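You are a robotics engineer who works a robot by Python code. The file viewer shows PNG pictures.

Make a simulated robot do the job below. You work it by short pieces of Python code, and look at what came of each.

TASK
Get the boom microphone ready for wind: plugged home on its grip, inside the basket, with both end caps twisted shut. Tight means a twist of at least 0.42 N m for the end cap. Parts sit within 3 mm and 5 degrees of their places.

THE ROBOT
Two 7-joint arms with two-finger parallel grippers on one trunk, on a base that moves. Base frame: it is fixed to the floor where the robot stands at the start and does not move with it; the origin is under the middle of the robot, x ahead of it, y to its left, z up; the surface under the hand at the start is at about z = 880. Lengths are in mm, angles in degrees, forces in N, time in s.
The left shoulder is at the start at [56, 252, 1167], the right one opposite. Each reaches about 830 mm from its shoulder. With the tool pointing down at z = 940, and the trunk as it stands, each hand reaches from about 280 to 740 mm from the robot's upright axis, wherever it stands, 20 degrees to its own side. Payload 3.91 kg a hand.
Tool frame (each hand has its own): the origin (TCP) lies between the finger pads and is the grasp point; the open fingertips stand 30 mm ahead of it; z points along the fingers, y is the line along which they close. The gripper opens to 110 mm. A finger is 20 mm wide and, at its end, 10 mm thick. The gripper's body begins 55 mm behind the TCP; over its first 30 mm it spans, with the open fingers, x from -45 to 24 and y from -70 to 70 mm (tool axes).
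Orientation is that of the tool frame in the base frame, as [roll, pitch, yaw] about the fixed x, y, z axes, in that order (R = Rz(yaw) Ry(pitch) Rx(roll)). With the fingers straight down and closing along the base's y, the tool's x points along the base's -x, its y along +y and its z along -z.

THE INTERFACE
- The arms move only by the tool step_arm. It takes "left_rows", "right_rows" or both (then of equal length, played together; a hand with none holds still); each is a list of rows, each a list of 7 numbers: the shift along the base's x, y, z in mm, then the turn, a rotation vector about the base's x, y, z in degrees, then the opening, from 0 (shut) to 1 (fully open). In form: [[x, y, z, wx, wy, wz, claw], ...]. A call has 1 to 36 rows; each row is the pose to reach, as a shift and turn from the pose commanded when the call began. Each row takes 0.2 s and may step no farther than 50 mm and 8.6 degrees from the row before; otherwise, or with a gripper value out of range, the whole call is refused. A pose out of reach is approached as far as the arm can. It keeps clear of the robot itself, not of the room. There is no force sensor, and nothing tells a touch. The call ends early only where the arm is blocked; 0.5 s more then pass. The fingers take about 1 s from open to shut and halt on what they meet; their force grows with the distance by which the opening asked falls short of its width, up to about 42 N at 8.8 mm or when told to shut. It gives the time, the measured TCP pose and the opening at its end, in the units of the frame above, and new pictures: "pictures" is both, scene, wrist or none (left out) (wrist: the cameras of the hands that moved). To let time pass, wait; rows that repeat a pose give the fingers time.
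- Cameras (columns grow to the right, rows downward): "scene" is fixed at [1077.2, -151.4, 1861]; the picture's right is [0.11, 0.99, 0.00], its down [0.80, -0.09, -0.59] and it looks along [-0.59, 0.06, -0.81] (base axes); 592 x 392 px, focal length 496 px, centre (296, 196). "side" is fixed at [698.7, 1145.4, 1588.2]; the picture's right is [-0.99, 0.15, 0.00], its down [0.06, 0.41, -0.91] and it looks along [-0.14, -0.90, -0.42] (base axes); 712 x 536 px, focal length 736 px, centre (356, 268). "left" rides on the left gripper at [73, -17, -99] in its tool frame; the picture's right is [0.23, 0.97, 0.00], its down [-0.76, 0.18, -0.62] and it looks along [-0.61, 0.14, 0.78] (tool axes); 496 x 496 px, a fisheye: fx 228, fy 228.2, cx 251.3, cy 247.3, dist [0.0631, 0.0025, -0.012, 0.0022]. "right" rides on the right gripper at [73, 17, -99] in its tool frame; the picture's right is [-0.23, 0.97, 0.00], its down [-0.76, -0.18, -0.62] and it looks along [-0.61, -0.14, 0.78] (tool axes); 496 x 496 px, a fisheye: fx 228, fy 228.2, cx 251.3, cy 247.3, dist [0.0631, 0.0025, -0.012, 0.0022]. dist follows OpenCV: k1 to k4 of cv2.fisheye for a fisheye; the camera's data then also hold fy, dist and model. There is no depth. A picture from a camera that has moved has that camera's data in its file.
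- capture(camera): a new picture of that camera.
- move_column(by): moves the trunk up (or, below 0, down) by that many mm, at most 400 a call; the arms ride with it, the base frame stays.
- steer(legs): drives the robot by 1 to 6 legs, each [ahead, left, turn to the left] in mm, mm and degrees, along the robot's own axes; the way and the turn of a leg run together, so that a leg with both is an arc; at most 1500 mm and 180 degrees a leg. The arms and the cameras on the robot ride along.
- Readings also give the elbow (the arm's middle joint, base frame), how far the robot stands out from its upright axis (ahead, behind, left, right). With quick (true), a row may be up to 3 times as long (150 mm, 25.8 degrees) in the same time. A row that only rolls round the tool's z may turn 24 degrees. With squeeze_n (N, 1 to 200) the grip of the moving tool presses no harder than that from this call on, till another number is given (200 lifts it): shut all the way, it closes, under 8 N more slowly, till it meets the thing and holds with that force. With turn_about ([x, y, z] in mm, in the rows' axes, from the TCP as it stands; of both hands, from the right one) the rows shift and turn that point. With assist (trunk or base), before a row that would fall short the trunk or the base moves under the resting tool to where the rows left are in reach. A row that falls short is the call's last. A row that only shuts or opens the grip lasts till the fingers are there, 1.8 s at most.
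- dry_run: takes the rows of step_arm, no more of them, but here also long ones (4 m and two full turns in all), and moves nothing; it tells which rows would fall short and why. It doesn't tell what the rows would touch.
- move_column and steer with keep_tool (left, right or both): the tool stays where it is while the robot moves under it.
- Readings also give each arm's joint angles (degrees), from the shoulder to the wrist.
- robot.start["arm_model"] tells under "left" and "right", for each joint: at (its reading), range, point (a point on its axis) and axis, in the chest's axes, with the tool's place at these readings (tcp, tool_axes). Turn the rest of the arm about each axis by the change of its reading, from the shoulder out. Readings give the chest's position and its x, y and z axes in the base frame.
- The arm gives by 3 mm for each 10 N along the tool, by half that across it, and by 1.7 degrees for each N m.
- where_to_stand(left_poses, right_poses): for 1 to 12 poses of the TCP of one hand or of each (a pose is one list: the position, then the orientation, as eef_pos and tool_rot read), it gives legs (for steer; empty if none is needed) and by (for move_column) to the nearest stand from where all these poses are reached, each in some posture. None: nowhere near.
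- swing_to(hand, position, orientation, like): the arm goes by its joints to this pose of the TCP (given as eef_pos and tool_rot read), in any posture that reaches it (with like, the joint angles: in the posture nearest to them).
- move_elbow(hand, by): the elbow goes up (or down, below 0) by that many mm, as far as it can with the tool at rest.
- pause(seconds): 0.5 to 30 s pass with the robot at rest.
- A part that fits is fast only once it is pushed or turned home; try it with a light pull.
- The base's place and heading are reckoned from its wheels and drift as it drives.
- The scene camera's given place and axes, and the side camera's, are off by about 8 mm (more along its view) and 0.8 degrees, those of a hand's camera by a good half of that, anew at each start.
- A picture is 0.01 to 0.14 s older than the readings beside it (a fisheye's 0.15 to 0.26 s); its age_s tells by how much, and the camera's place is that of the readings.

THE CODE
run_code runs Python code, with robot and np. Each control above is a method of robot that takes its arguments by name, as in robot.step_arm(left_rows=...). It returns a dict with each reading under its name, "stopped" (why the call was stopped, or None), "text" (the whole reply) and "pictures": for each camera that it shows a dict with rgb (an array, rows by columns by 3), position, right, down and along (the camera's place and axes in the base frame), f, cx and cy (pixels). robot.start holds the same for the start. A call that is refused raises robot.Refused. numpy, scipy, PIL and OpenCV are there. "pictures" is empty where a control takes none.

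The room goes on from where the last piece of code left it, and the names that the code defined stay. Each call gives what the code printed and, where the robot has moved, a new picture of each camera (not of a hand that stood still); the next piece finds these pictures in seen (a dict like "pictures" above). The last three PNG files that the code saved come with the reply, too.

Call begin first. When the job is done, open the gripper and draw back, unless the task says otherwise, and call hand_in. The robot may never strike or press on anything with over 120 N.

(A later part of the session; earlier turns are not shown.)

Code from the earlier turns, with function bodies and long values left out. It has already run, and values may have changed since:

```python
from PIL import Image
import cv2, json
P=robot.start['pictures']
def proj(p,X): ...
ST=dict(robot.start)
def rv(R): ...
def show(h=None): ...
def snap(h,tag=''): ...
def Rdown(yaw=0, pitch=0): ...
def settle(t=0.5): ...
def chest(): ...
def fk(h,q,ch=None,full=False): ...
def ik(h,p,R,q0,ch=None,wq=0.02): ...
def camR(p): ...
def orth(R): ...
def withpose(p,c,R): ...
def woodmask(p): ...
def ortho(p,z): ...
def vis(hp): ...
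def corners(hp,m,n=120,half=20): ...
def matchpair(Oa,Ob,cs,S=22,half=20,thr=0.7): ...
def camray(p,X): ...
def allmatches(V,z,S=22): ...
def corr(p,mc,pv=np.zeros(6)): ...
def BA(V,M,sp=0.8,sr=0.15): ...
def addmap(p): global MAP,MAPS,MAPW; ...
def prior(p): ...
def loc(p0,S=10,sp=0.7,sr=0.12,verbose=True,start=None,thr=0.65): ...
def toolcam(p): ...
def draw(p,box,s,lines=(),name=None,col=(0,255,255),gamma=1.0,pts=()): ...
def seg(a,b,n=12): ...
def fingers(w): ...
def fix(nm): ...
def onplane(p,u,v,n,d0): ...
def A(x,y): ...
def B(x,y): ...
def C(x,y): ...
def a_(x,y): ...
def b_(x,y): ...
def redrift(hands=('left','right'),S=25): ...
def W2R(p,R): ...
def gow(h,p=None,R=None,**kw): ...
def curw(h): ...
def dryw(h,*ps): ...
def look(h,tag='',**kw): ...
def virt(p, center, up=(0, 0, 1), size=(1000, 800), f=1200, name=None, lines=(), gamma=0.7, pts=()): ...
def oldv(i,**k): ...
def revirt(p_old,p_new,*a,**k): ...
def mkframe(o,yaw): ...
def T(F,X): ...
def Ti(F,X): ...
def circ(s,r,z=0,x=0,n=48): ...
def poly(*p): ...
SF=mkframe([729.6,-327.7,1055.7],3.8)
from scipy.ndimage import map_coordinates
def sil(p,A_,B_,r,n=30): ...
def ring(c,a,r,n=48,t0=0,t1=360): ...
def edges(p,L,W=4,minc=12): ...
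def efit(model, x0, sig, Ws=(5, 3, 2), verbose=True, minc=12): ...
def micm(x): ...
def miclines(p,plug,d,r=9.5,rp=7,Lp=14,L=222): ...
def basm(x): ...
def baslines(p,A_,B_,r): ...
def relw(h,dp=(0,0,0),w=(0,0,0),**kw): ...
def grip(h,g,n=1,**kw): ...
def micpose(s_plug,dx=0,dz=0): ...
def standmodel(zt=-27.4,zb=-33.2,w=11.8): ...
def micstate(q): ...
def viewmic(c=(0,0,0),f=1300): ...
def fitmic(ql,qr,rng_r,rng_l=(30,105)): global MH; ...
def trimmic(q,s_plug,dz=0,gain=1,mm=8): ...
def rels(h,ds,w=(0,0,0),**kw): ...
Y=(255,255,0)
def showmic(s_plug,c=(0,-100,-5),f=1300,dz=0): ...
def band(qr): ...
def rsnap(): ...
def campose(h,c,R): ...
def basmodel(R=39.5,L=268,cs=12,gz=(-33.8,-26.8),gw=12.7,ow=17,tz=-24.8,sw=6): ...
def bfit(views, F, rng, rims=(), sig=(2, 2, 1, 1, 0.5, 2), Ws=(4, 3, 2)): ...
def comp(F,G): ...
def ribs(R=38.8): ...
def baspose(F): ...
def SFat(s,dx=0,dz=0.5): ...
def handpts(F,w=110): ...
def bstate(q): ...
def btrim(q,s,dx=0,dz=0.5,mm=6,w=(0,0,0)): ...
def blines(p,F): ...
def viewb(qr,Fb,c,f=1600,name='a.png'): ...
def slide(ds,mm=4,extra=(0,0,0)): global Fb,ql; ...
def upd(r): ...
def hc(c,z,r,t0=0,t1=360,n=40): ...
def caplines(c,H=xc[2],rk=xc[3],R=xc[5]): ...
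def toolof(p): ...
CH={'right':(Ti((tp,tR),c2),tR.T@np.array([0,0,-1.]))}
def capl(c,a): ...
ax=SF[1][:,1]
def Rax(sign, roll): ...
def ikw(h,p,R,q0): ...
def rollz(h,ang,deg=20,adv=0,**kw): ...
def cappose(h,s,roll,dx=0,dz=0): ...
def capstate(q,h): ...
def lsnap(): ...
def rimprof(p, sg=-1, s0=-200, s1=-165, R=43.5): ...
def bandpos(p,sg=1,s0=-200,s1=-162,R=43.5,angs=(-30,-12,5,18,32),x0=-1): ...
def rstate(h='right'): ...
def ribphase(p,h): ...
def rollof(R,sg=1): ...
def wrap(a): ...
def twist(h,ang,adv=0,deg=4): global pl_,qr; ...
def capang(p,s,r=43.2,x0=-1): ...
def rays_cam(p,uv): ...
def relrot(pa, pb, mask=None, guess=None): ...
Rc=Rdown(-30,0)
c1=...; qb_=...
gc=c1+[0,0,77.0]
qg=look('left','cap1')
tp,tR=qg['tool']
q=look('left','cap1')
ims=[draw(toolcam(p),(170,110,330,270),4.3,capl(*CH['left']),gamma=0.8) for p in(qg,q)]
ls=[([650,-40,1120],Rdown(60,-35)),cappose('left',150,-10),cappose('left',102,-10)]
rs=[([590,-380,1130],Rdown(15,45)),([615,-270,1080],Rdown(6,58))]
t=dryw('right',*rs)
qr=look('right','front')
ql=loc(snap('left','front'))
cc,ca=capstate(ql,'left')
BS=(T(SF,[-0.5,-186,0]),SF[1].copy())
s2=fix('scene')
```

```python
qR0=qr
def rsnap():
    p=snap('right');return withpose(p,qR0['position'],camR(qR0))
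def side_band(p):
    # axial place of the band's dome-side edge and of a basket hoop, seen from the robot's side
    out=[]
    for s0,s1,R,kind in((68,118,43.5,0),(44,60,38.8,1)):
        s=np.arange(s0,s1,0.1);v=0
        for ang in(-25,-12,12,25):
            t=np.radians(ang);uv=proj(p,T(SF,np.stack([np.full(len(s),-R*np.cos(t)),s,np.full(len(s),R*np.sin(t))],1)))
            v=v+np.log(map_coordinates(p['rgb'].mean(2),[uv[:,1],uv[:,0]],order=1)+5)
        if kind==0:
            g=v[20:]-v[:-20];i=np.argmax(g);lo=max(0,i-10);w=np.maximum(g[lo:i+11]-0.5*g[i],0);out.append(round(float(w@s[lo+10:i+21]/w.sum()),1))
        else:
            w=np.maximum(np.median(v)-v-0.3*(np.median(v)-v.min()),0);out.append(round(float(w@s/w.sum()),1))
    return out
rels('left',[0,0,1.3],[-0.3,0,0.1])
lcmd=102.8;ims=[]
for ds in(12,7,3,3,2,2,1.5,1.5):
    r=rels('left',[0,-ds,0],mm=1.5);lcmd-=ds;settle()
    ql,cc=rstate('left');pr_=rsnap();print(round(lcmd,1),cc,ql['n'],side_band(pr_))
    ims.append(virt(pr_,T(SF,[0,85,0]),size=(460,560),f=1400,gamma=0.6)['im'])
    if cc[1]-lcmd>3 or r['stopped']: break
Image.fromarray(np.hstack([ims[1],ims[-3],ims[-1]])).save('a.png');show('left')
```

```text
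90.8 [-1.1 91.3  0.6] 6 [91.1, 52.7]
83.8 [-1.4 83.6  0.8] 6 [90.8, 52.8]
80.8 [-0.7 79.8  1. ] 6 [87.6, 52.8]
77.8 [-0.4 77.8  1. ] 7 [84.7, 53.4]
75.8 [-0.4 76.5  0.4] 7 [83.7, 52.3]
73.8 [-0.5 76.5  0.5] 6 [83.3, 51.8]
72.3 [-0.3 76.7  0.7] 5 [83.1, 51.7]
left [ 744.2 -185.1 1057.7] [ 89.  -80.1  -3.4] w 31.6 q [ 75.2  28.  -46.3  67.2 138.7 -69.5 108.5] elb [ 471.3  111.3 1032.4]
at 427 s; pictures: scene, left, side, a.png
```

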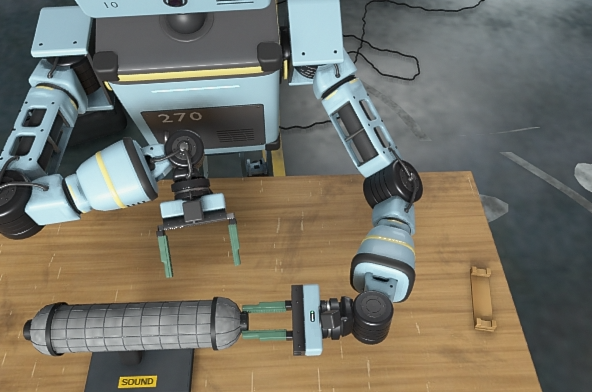

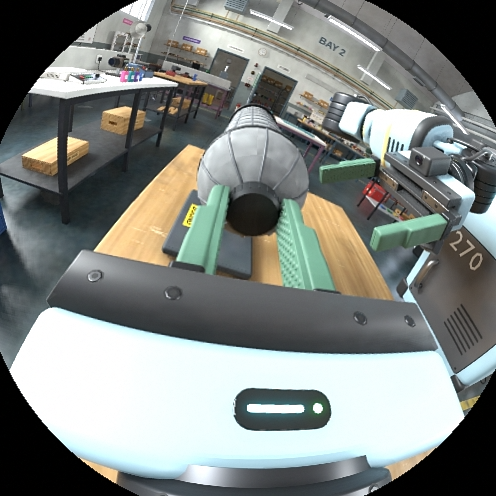

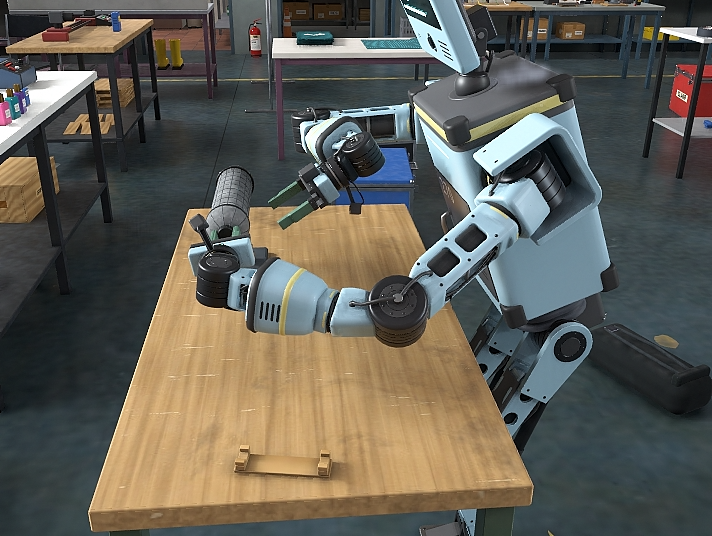

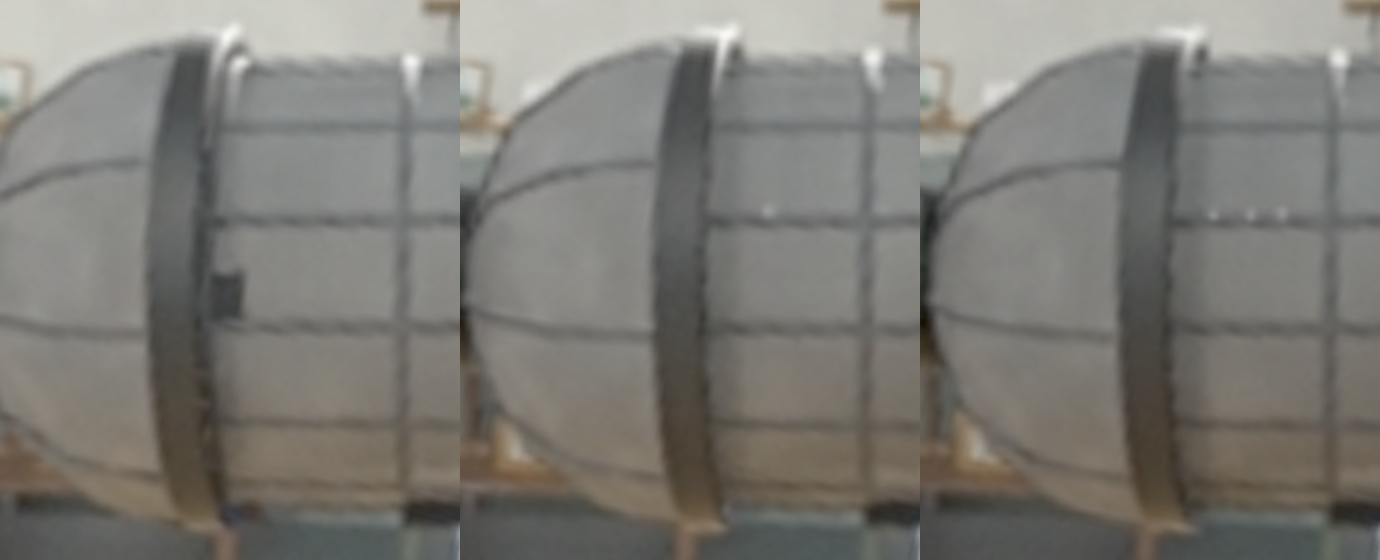

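```python
def capang2(p,s=87,r=42.8):
    th=np.arange(-50,50,0.1);t=np.radians(th);acc=0
    for ds,rr in((0,r),(2,r-0.5),(4,r-1),(6,r-1.6),(8,r-2.3)):
        uv=proj(p,T(SF,np.stack([-rr*np.cos(t),np.full(len(t),s+ds),rr*np.sin(t)],1)))
        v=np.log(map_coordinates(p['rgb'].mean(2),[uv[:,1],uv[:,0]],order=1)+5)
        acc=acc+np.maximum(cv2.GaussianBlur(v[None].astype(np.float32),(0,0),40)[0]-v,0)**2
    return round(float(np.degrees(np.angle((acc*np.exp(1j*10*t)).sum()))/10),1)
rels('left',[0,1.0,0],mm=1);lcmd+=1;settle();ql,cc=rstate('left');pr_=rsnap()
TW={'cmd':0.,'r0':rollof(ql['tool'][1],-1),'ph0':ribphase(ql,'left')};print(TW,capang2(pr_),side_band(pr_))
for a in(10,10,15,10,10,5,5,5,5,10,10):
    lag,slip,r=twist('left',a);pr_=rsnap();print('     cap angle',capang2(pr_),side_band(pr_))
    if abs(slip)>6 or lag>2.2 or r['stopped']: break
virt(pr_,T(SF,[0,85,0]),size=(700,600),f=1400,gamma=0.6,name='a.png');
```

```text
{'cmd': 0.0, 'r0': np.float64(-9.95297306840686), 'ph0': -0.0} -8.6 [83.2, 51.7]
cmd 10.0 lag -0.22 -0.2 slip -0.1 cap [-0.8 76.3  1.7] n 3  q7 99.2 w 31.6
     cap angle 17.3 [83.3, 52.0]
cmd 20.0 lag 0.09 0.05 slip -0.1 cap [-0.5 75.9  0.7] n 7  q7 90.2 w 32.1
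     cap angle 7.8 [83.3, 52.1]
cmd 35.0 lag 0.03 0.15 slip 0.0 cap [-1.7 75.6 -0.2] n 27  q7 75.7 w 32.1
     cap angle -7.3 [83.3, 52.1]
cmd 45.0 lag 0.32 0.35 slip 0.2 cap [-1.2 75.3 -0.1] n 32  q7 66.8 w 31.7
     cap angle -16.9 [83.1, 52.1]
cmd 55.0 lag 0.28 0.35 slip 0.2 cap [-1.4 75.6  0.1] n 27  q7 57.4 w 31.7
     cap angle 9.1 [83.0, 52.0]
cmd 60.0 lag 0.77 0.85 slip 0.0 cap [-1.5 75.5  0. ] n 29  q7 53.3 w 31.7
     cap angle 4.6 [83.0, 52.0]
cmd 65.0 lag 0.73 0.75 slip -0.7 cap [-1.5 75.2 -0.3] n 26  q7 48.6 w 31.9
     cap angle 0.3 [83.1, 52.1]
cmd 70.0 lag 0.7 0.75 slip -5.6 cap [-0.6 75.3 -0.5] n 30  q7 43.9 w 31.7
     cap angle 0.4 [83.0, 52.0]
cmd 75.0 lag 0.62 0.65 slip -11.3 cap [-0.7 75.2 -0.5] n 25  q7 39.2 w 31.8
     cap angle 0.5 [83.0, 52.0]
at 439 s; pictures: scene, left, side, a.png
```

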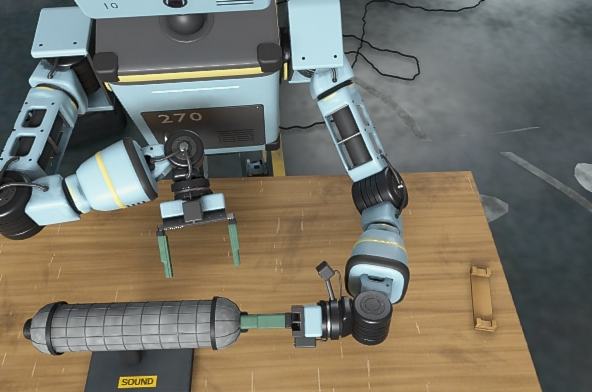

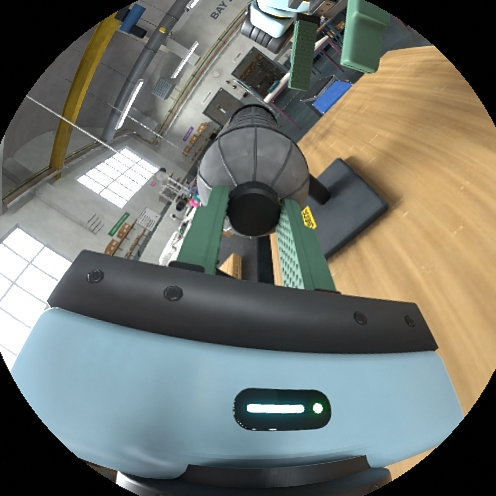

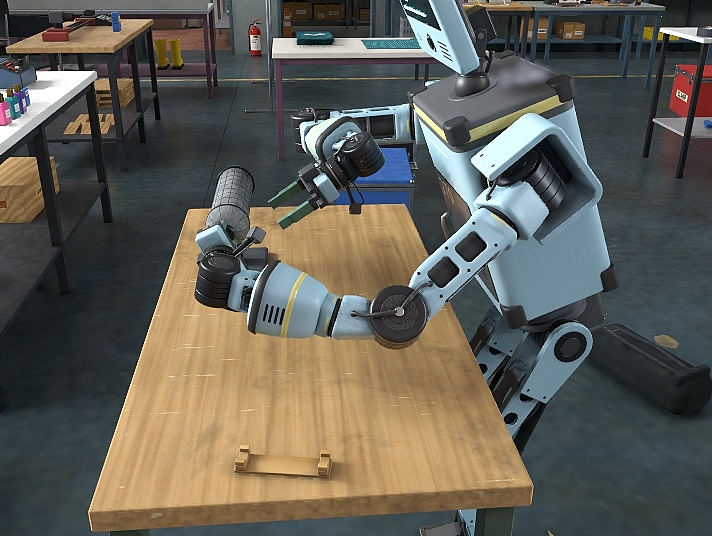

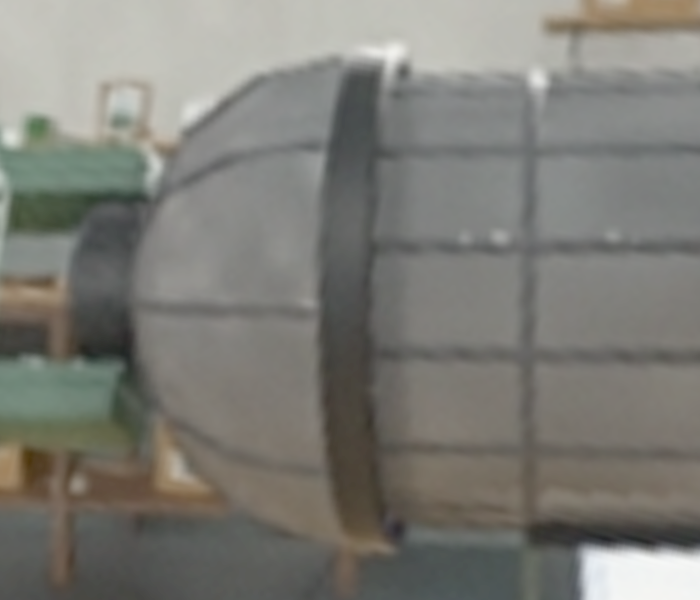

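```python
rels('left',[0,1.8,0],mm=1);lcmd+=1.8
lag,slip,r=twist('left',4,deg=2);pr_=rsnap();print('cap angle',capang2(pr_),side_band(pr_))
pa=snap('left')
print(grip('left',0.42,3));settle();pb=snap('left');pr_=rsnap()
w,n,md_=relrot(pa,pb);print(np.round(w,3).tolist(),n,md_,'torque',round(w[2]/1.7,2));print('cap angle',capang2(pr_),side_band(pr_))
q,cc=rstate('left');print(wrap(TW['cmd']-(rollof(q['tool'][1],-1)-TW['r0'])),cc)
```

```text
cmd 79.0 lag 0.73 0.75 slip -15.2 cap [-1.  74.9 -0.4] n 22  q7 35.4 w 31.8
cap angle 0.3 [83.3, 52.3]
46.1
[0.007, 0.045, 0.96] 161 0.13 torque 0.56
cap angle 2.1 [83.4, 52.7]
-0.19824958173362006 [-0.9 74.  -0. ]
at 442 s; pictures: scene, left, side
```

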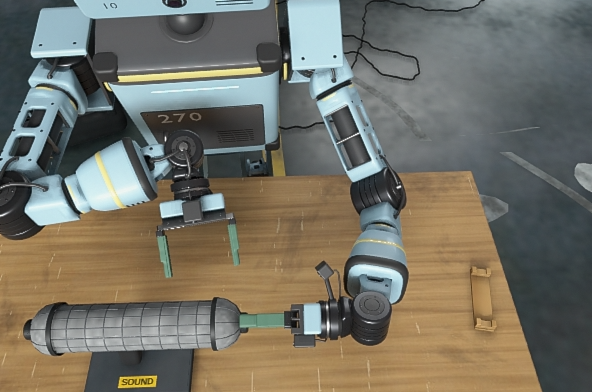

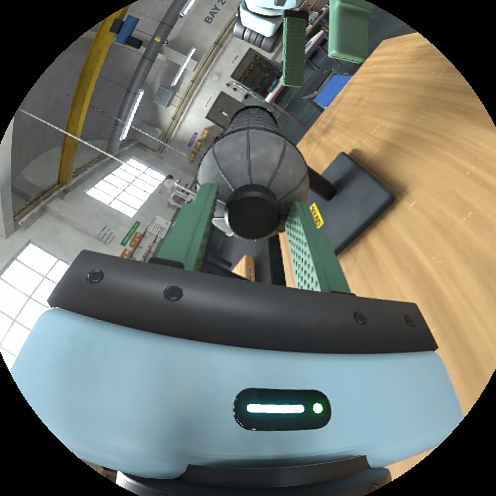

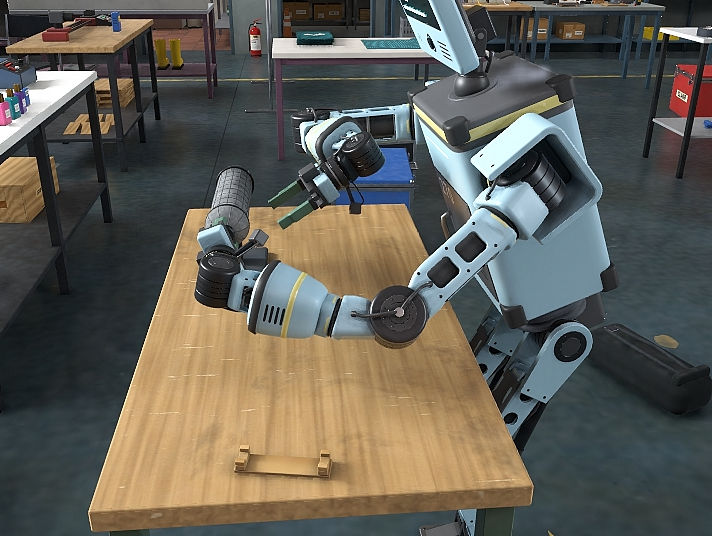

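```python
rels('left',[0,0.8,0],mm=1)
print(grip('left',0.0,3));settle();pr_=rsnap();print('grip',rstate('left')[1],side_band(pr_),capang2(pr_))
rels('left',[0,3,0],mm=1);settle();pr_=rsnap();print('pulled',rstate('left')[1],side_band(pr_),capang2(pr_))
rels('left',[0,-6,0],mm=1);settle();pr_=rsnap();print('pushed',rstate('left')[1],side_band(pr_),capang2(pr_))
rels('left',[0,2.5,0],mm=1);settle();q,cc=rstate('left');pr_=rsnap();print('eased',cc,side_band(pr_),capang2(pr_))
TW={'cmd':0.,'r0':rollof(q['tool'][1],-1),'ph0':ribphase(q,'left')}
for a in(2,2,2,4):
    lag,slip,r=twist('left',a,deg=1);pr_=rsnap();print('     cap angle',capang2(pr_),side_band(pr_))
pa=snap('left')
print(grip('left',0.42,3));settle();pb=snap('left');pr_=rsnap()
w,n,md_=relrot(pa,pb);print(np.round(w,3).tolist(),n,md_,'torque',round(w[2]/1.7,2));print('cap angle',capang2(pr_),side_band(pr_),rstate('left')[1])
```

```text
32.5
grip [-1.2 74.2 -0.7] [83.4, 52.8] 2.2
pulled [-0.7 77.3  0.5] [86.5, 55.6] 3.3
pushed [-1.  74.6  0.2] [82.6, 51.9] 2.7
eased [-0.7 74.7  0.1] [83.4, 52.7] 2.2
cmd 2.0 lag 0.1 0.1 slip -0.1 cap [-1.3 74.8  0.4] n 25  q7 32.0 w 32.5
     cap angle 1.0 [83.6, 52.9]
cmd 4.0 lag 1.5 1.5 slip 0.0 cap [-1.6 74.9  0.5] n 21  q7 31.7 w 32.5
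     cap angle 0.1 [83.7, 52.9]
cmd 6.0 lag 1.27 1.3 slip -1.8 cap [-0.9 75.   0.4] n 20  q7 29.7 w 31.8
     cap angle 0.2 [83.4, 52.5]
cmd 10.0 lag 1.42 1.4 slip -6.3 cap [-1.  75.4  0. ] n 17  q7 26.0 w 32.2
     cap angle 0.1 [83.6, 52.7]
46.2
[0.109, -0.411, 1.411] 133 0.18 torque 0.83
cap angle 2.1 [83.4, 52.8] [-0.2 74.9  0.3]
at 457 s; pictures: scene, left, side
```

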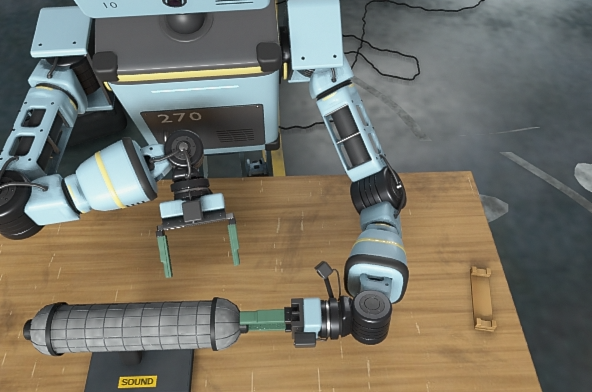

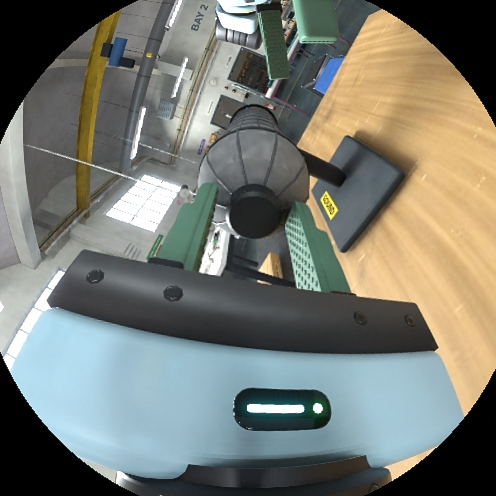

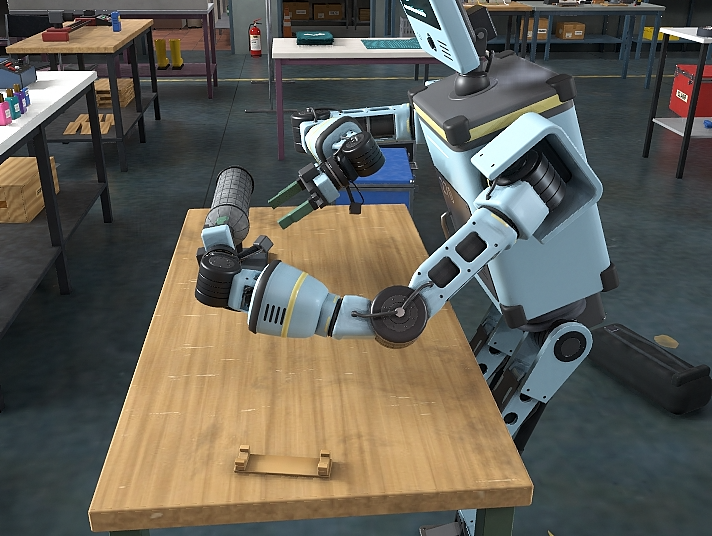

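```python
print(grip('left',0.6,2));rels('left',[0,50,0],mm=10);settle();pr_=rsnap();print(side_band(pr_),capang2(pr_))
ls=[([700,-60,1130],Rdown(20,-20)),([620,-40,1170],Rdown(0,0))];t=dryw('left',*ls);print(t)
if 'every' in t:
    for a in ls: gow('left',*a,g=1.0,mm=30,deg=7)
CH['right']=(np.array([0,0.3,77.7]),np.array([0,0,1.]))
rs=[([590,-400,1140],Rdown(20,40)),([600,-620,1150],Rdown(70,50)),([660,-680,1090],Rax(1,140)),cappose('right',-225,110),cappose('right',-195,110)]
t=dryw('right',*rs);print(t)
if 'every' in t:
    for a,mm in zip(rs,(30,30,25,20,10)): gow('right',*a,g=0.55,mm=mm,deg=6)
    qr,cc=rstate('right');print(cc,qr['n']);show()
    draw(qr,(150,100,350,280),5,capl(T(SF,[0,-177.6,0]),ax),gamma=0.7,name='a.png')
```

```text
66.1
[83.4, 52.7] 2.1
every row is in reach
every row is in reach
[  -1.4 -192.4    0.7] 18
left [ 624.5  -47.5 1169.1] [179.9   0.  179.3] w 110.0 q [ 132.3   45.7  -89.4  101.9  108.3 -102.4   58.3] elb [ 446.8  196.5 1283.3]
right [ 710.4 -608.8 1055.8] [-90.3  20.3  -4.6] w 61.1 q [  64.6   44.3  -23.9   62.5  138.2  -89.9 -151.5] elb [ 393.1 -749.2 1030.6]
at 473 s; pictures: scene, right, left, side, a.png
```

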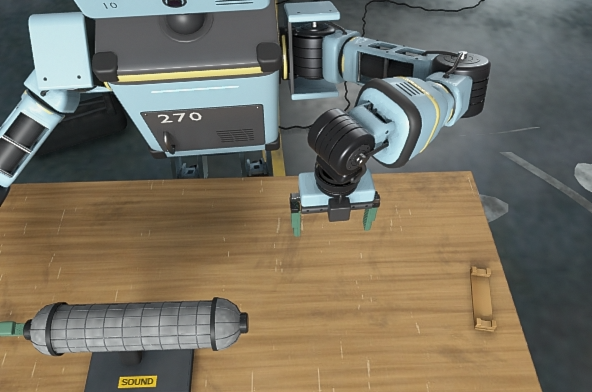

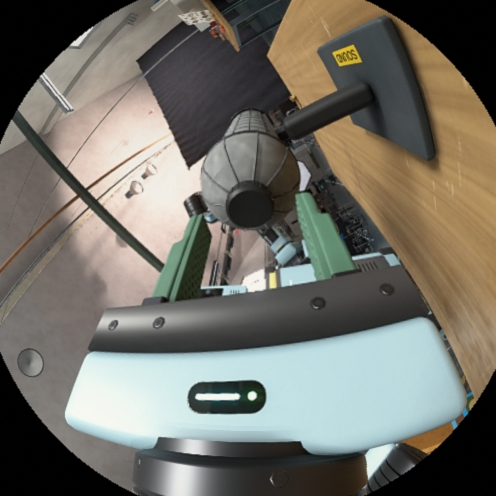

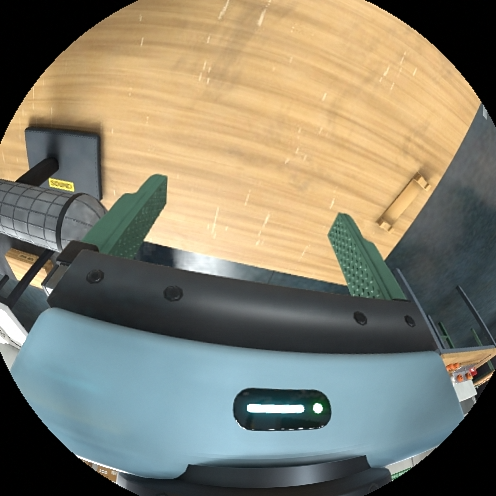

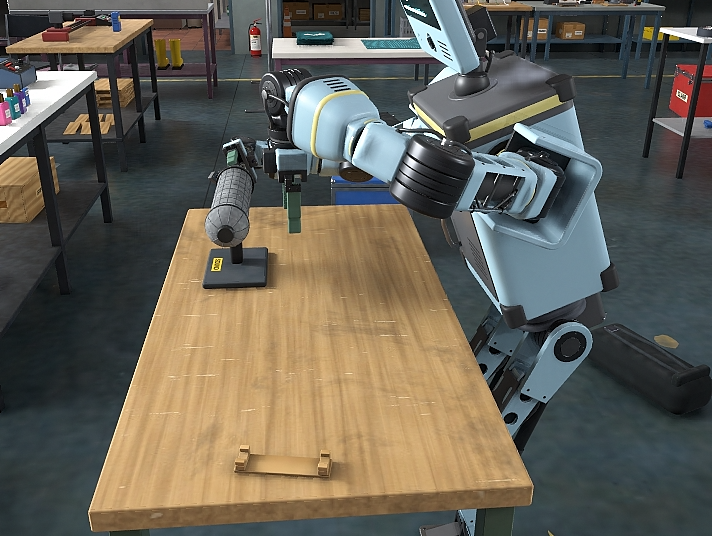

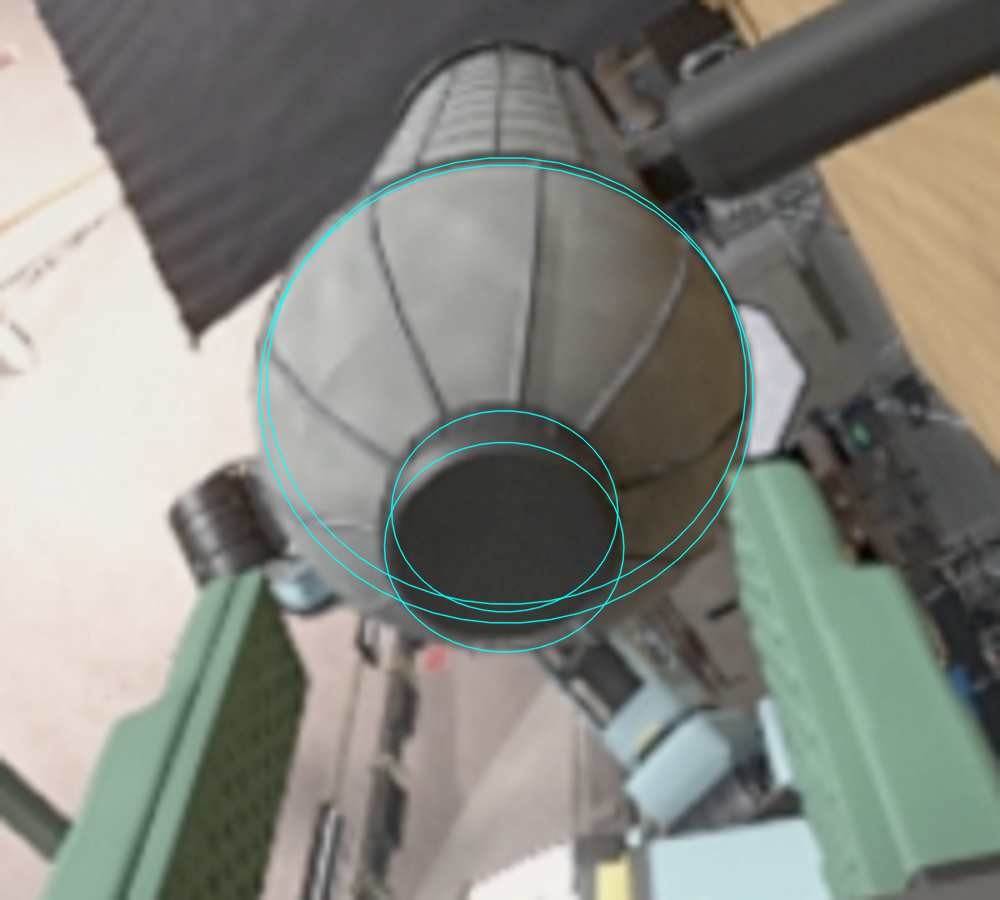

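```python
rels('right',np.array([0,-178.4,0.5])-cc,g=0.45,mm=3);settle();q,cc0=rstate('right');print('open',cc0,q['n'])
print(grip('right',0.0,4));settle();q,cc=rstate('right');print('closed',cc)
rels('right',[0,-0.6,0],mm=1);settle();q,cc=rstate('right');print(cc)
TW={'cmd':0.,'r0':rollof(q['tool'][1],1),'ph0':ribphase(q,'right')}
def twist(h,ang,deg=1):
    sg=1 if h=='right' else -1
    r=relw(h,[0,0,0],sg*ax*ang,deg=deg);TW['cmd']+=ang;settle()
    q,cc=rstate(h);lag=wrap(TW['cmd']-(rollof(q['tool'][1],sg)-TW['r0']));slip=(ribphase(q,h)-TW['ph0']+18)%36-18
    print('cmd',TW['cmd'],'lag',round(lag,2),'slip',round(slip,1),'cap turned',round(TW['cmd']-lag+slip,1),cc,'n',q['n'])
for a in(2,2,2,4): twist('right',a)
pa=snap('right')
print(grip('right',0.42,3));settle();pb=snap('right')
w,n,md_=relrot(pa,pb);print(np.round(w,3).tolist(),n,md_,'torque',round(w[2]/1.7,2),rstate('right')[1])
```

```text
open [   0.1 -179.1    0.4] 13
31.7
closed [   0.4 -179.3    1.3]
[   0.3 -179.3    1.2]
cmd 2.0 lag 0.47 slip 0.0 cap turned 1.5 [   1.1 -179.     1.2] n 11
cmd 4.0 lag 0.91 slip -1.1 cap turned 2.0 [   1.3 -179.6    2. ] n 10
cmd 6.0 lag 0.58 slip -3.9 cap turned 1.5 [   0.8 -179.5    2. ] n 10
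cmd 10.0 lag 0.85 slip -7.6 cap turned 1.5 [   0.8 -179.5    2. ] n 7
46.0
[-0.006, -0.018, 1.02] 77 0.07 torque 0.6 [   0.5 -180.8    1.3]
at 484 s; pictures: scene, right, side
```

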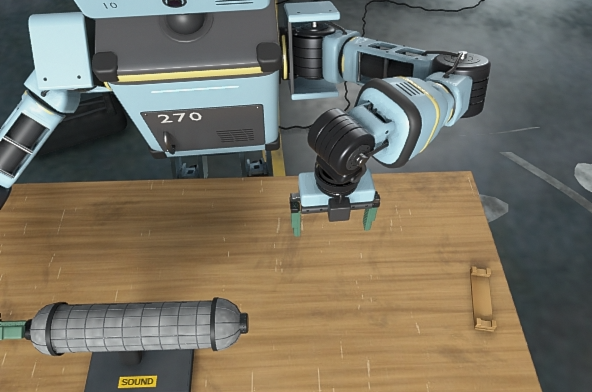

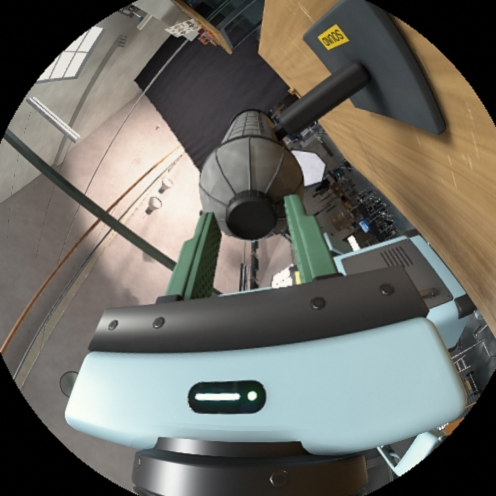

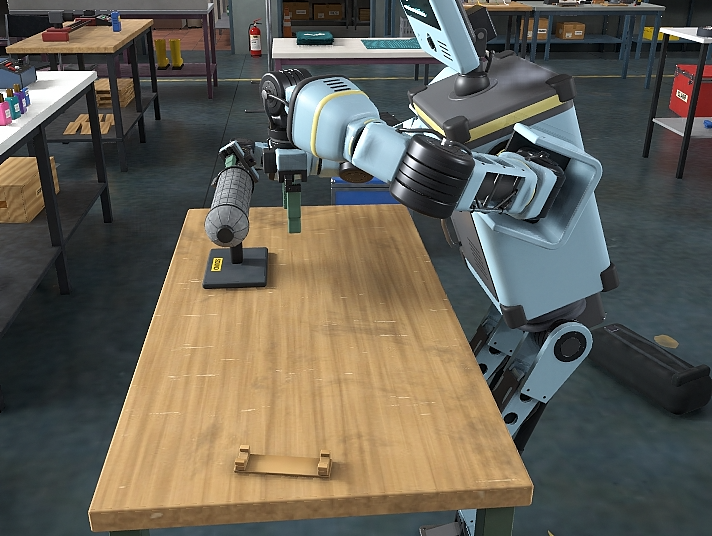

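```python
print(grip('right',0.7,2));rels('right',[0,-55,0],mm=10)
rs=[([660,-690,1100],Rax(1,150)),([600,-620,1150],Rdown(70,50)),([590,-450,1140],Rdown(20,40)),([600,-385,1085],Rdown(-4,55))]
t=dryw('right',*rs);print(t)
if 'every' in t:
    for a in rs: gow('right',*a,g=1.0,mm=30,deg=6)
qr=look('right','final')
BS=(T(SF,[0,-186,0]),SF[1].copy())
def finl(p): return [T(BS,circ(k*268/9,38.8)) for k in(1,4,8)]+blines(p,BS)[-2:]+[(l,Y) for l in capl(T(SF,[0,-177.8,0]),ax)+capl(T(SF,[0,74.5,0]),-ax)]
virt(qr,T(SF,[0,-52,-20]),size=(1400,600),f=820,lines=finl(qr),gamma=0.6,name='a.png')
print(side_band(qr))
s2=fix('scene')
a=virt(s2,T(SF,[0,-52,0]),up=(-1,0,0),size=(1400,450),f=3000,lines=finl(s2),gamma=0.8)['im'];b=virt(s2,T(SF,[0,-52,0]),up=(-1,0,0),size=(1400,450),f=3000,gamma=0.8)['im']
Image.fromarray(np.vstack([a,b])).save('b.png')
```

```text
77.1
every row is in reach
loc 269 right n 35 d [-1.3  0.   0.   0.  -0.  -0. ] med 0.11
[83.1, 52.4]
at 495 s; pictures: scene, right, side, a.png, b.png
```

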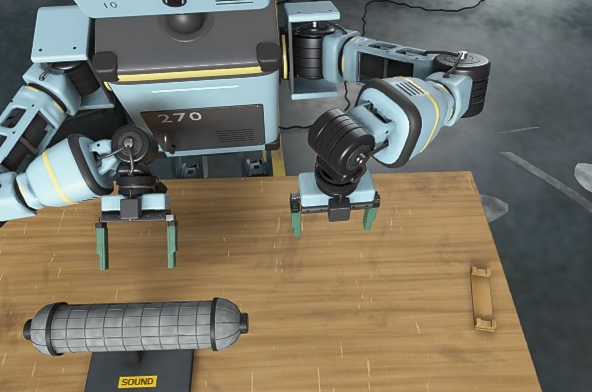

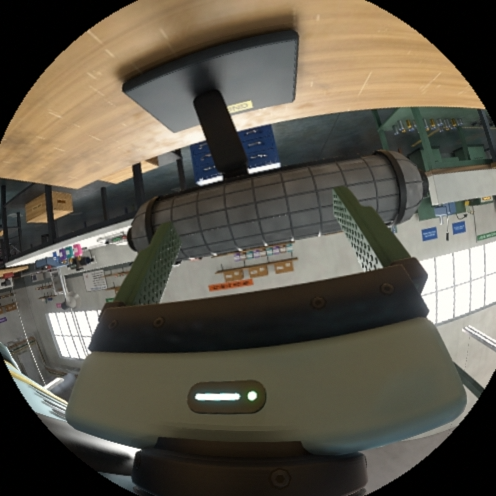

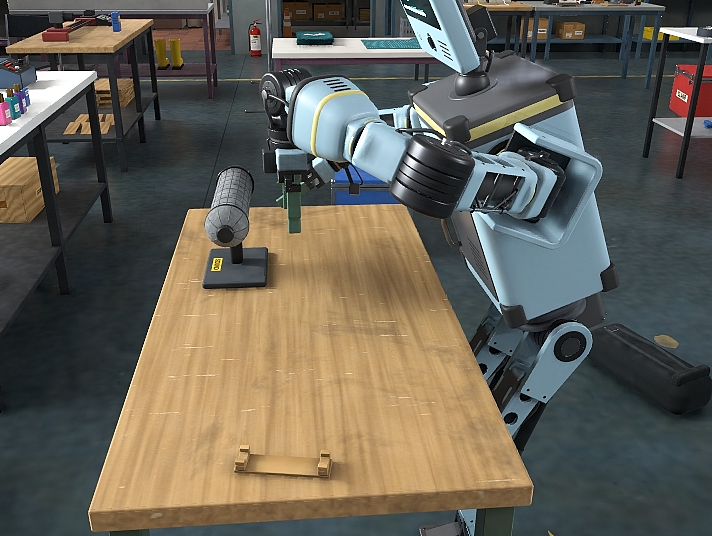

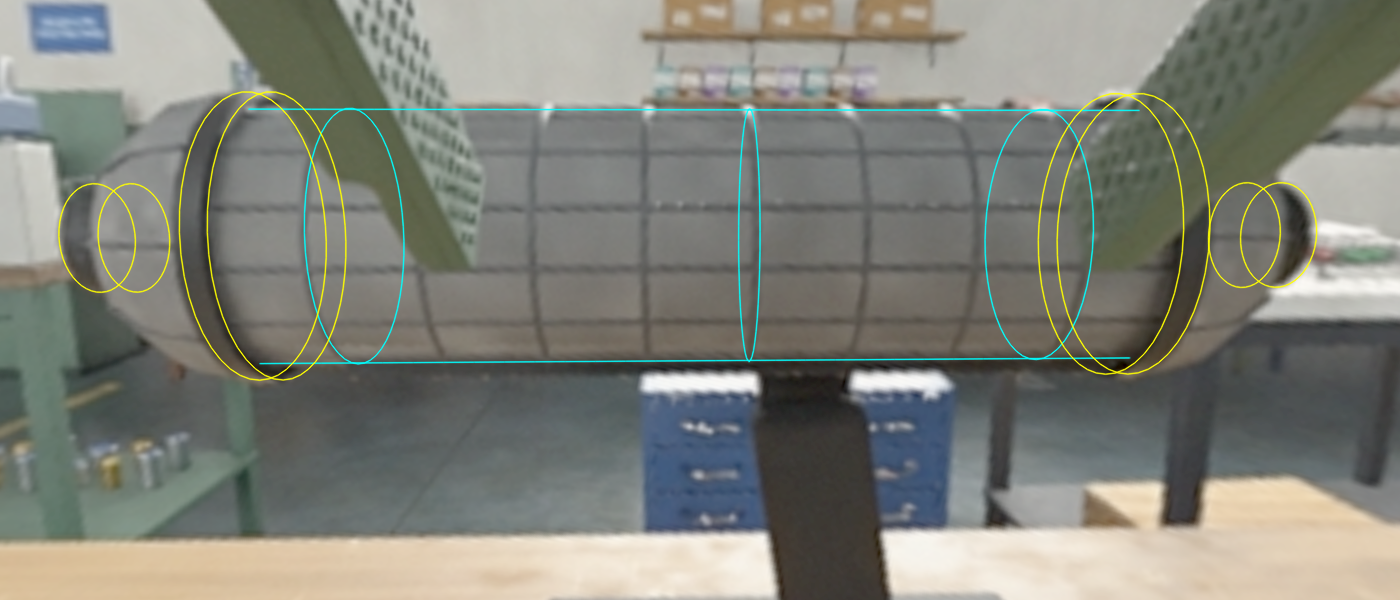

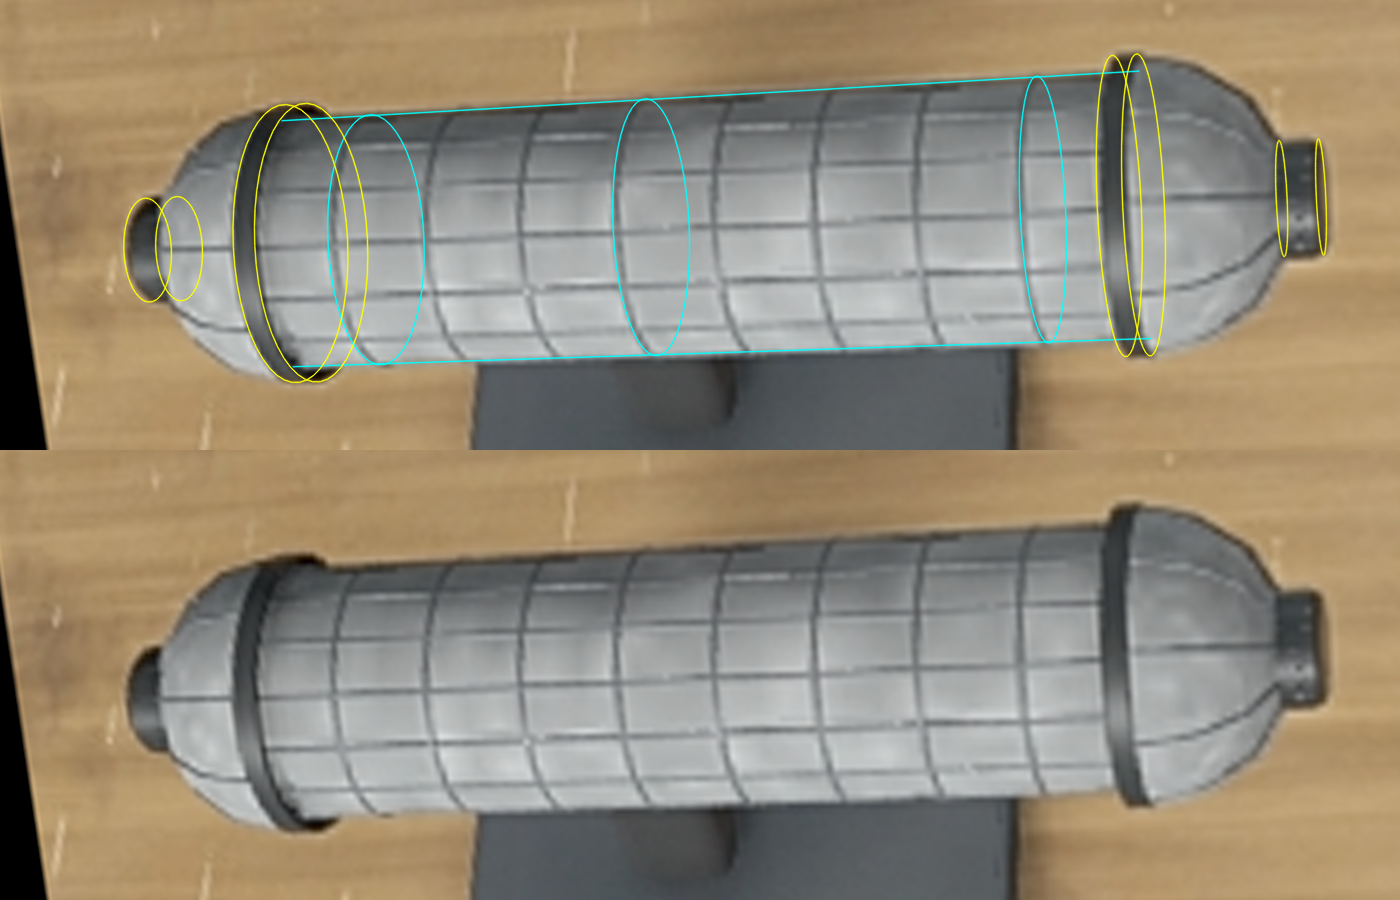

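```python
rs=[([590,-480,1150],Rdown(0,25)),([530,-590,1200],Rdown(0,0))];t=dryw('right',*rs);print(t)
if 'every' in t:
    for a in rs: gow('right',*a,g=1.0,mm=30,deg=6)
t=dryw('left',([540,20,1200],Rdown(0,0)));print(t)
if 'every' in t: gow('left',[540,20,1200],Rdown(0,0),g=1.0,mm=30)
settle(2);show()
s1=fix('side');s2=fix('scene')
def shift(a,b,box):
    x0,y0,x1,y1=box;T_=a['rgb'][y0:y1,x0:x1];W=b['rgb'][y0-4:y1+4,x0-4:x1+4];r=cv2.matchTemplate(W,T_,cv2.TM_CCOEFF_NORMED);i=np.unravel_index(r.argmax(),r.shape);return int(i[1]-4),int(i[0]-4),round(float(r.max()),2)
print('stand base',shift(P['side'],s1,(200,262,272,292)),'cradle',shift(P['side'],s1,(232,464,335,480)))
```

```text
every row is in reach
every row is in reach
left [ 545.2   11.7 1199.6] [-180.    -0.1  179.3] w 110.0 q [ 136.6   60.   -84.6  115.6  114.8 -108.9   60.4] elb [ 382.2  247.8 1278.8]
right [ 530.1 -596.3 1198.6] [-179.8    0.   179.6] w 110.0 q [ 124.1   63.2  -69.1  116.4  111.8 -116.3   59.2] elb [ 366.3 -811.8 1245.2]
stand base (0, 0, 0.99) cradle (0, 0, 0.36)
at 501 s; pictures: scene, right, left, side
```

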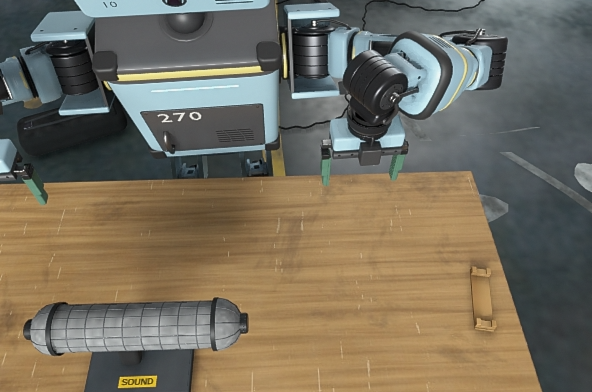

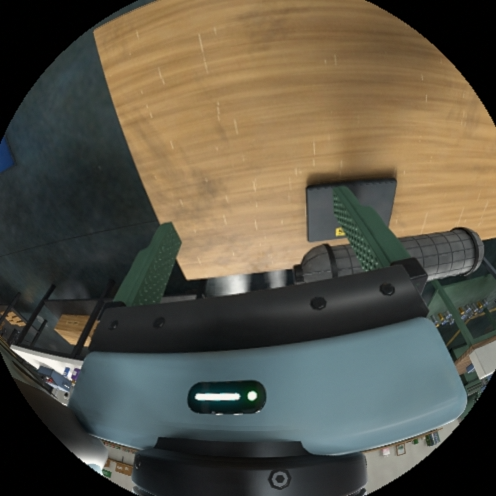

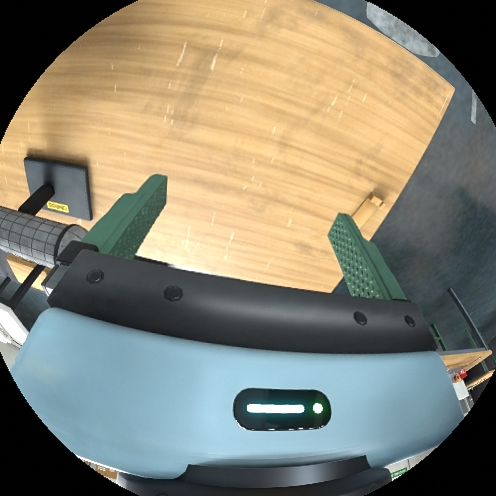

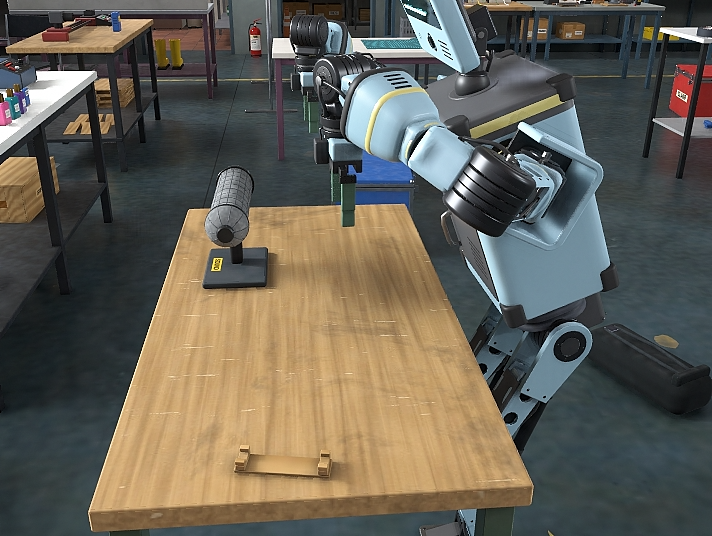

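Request:
hand_in()

```text
Handed in.
```

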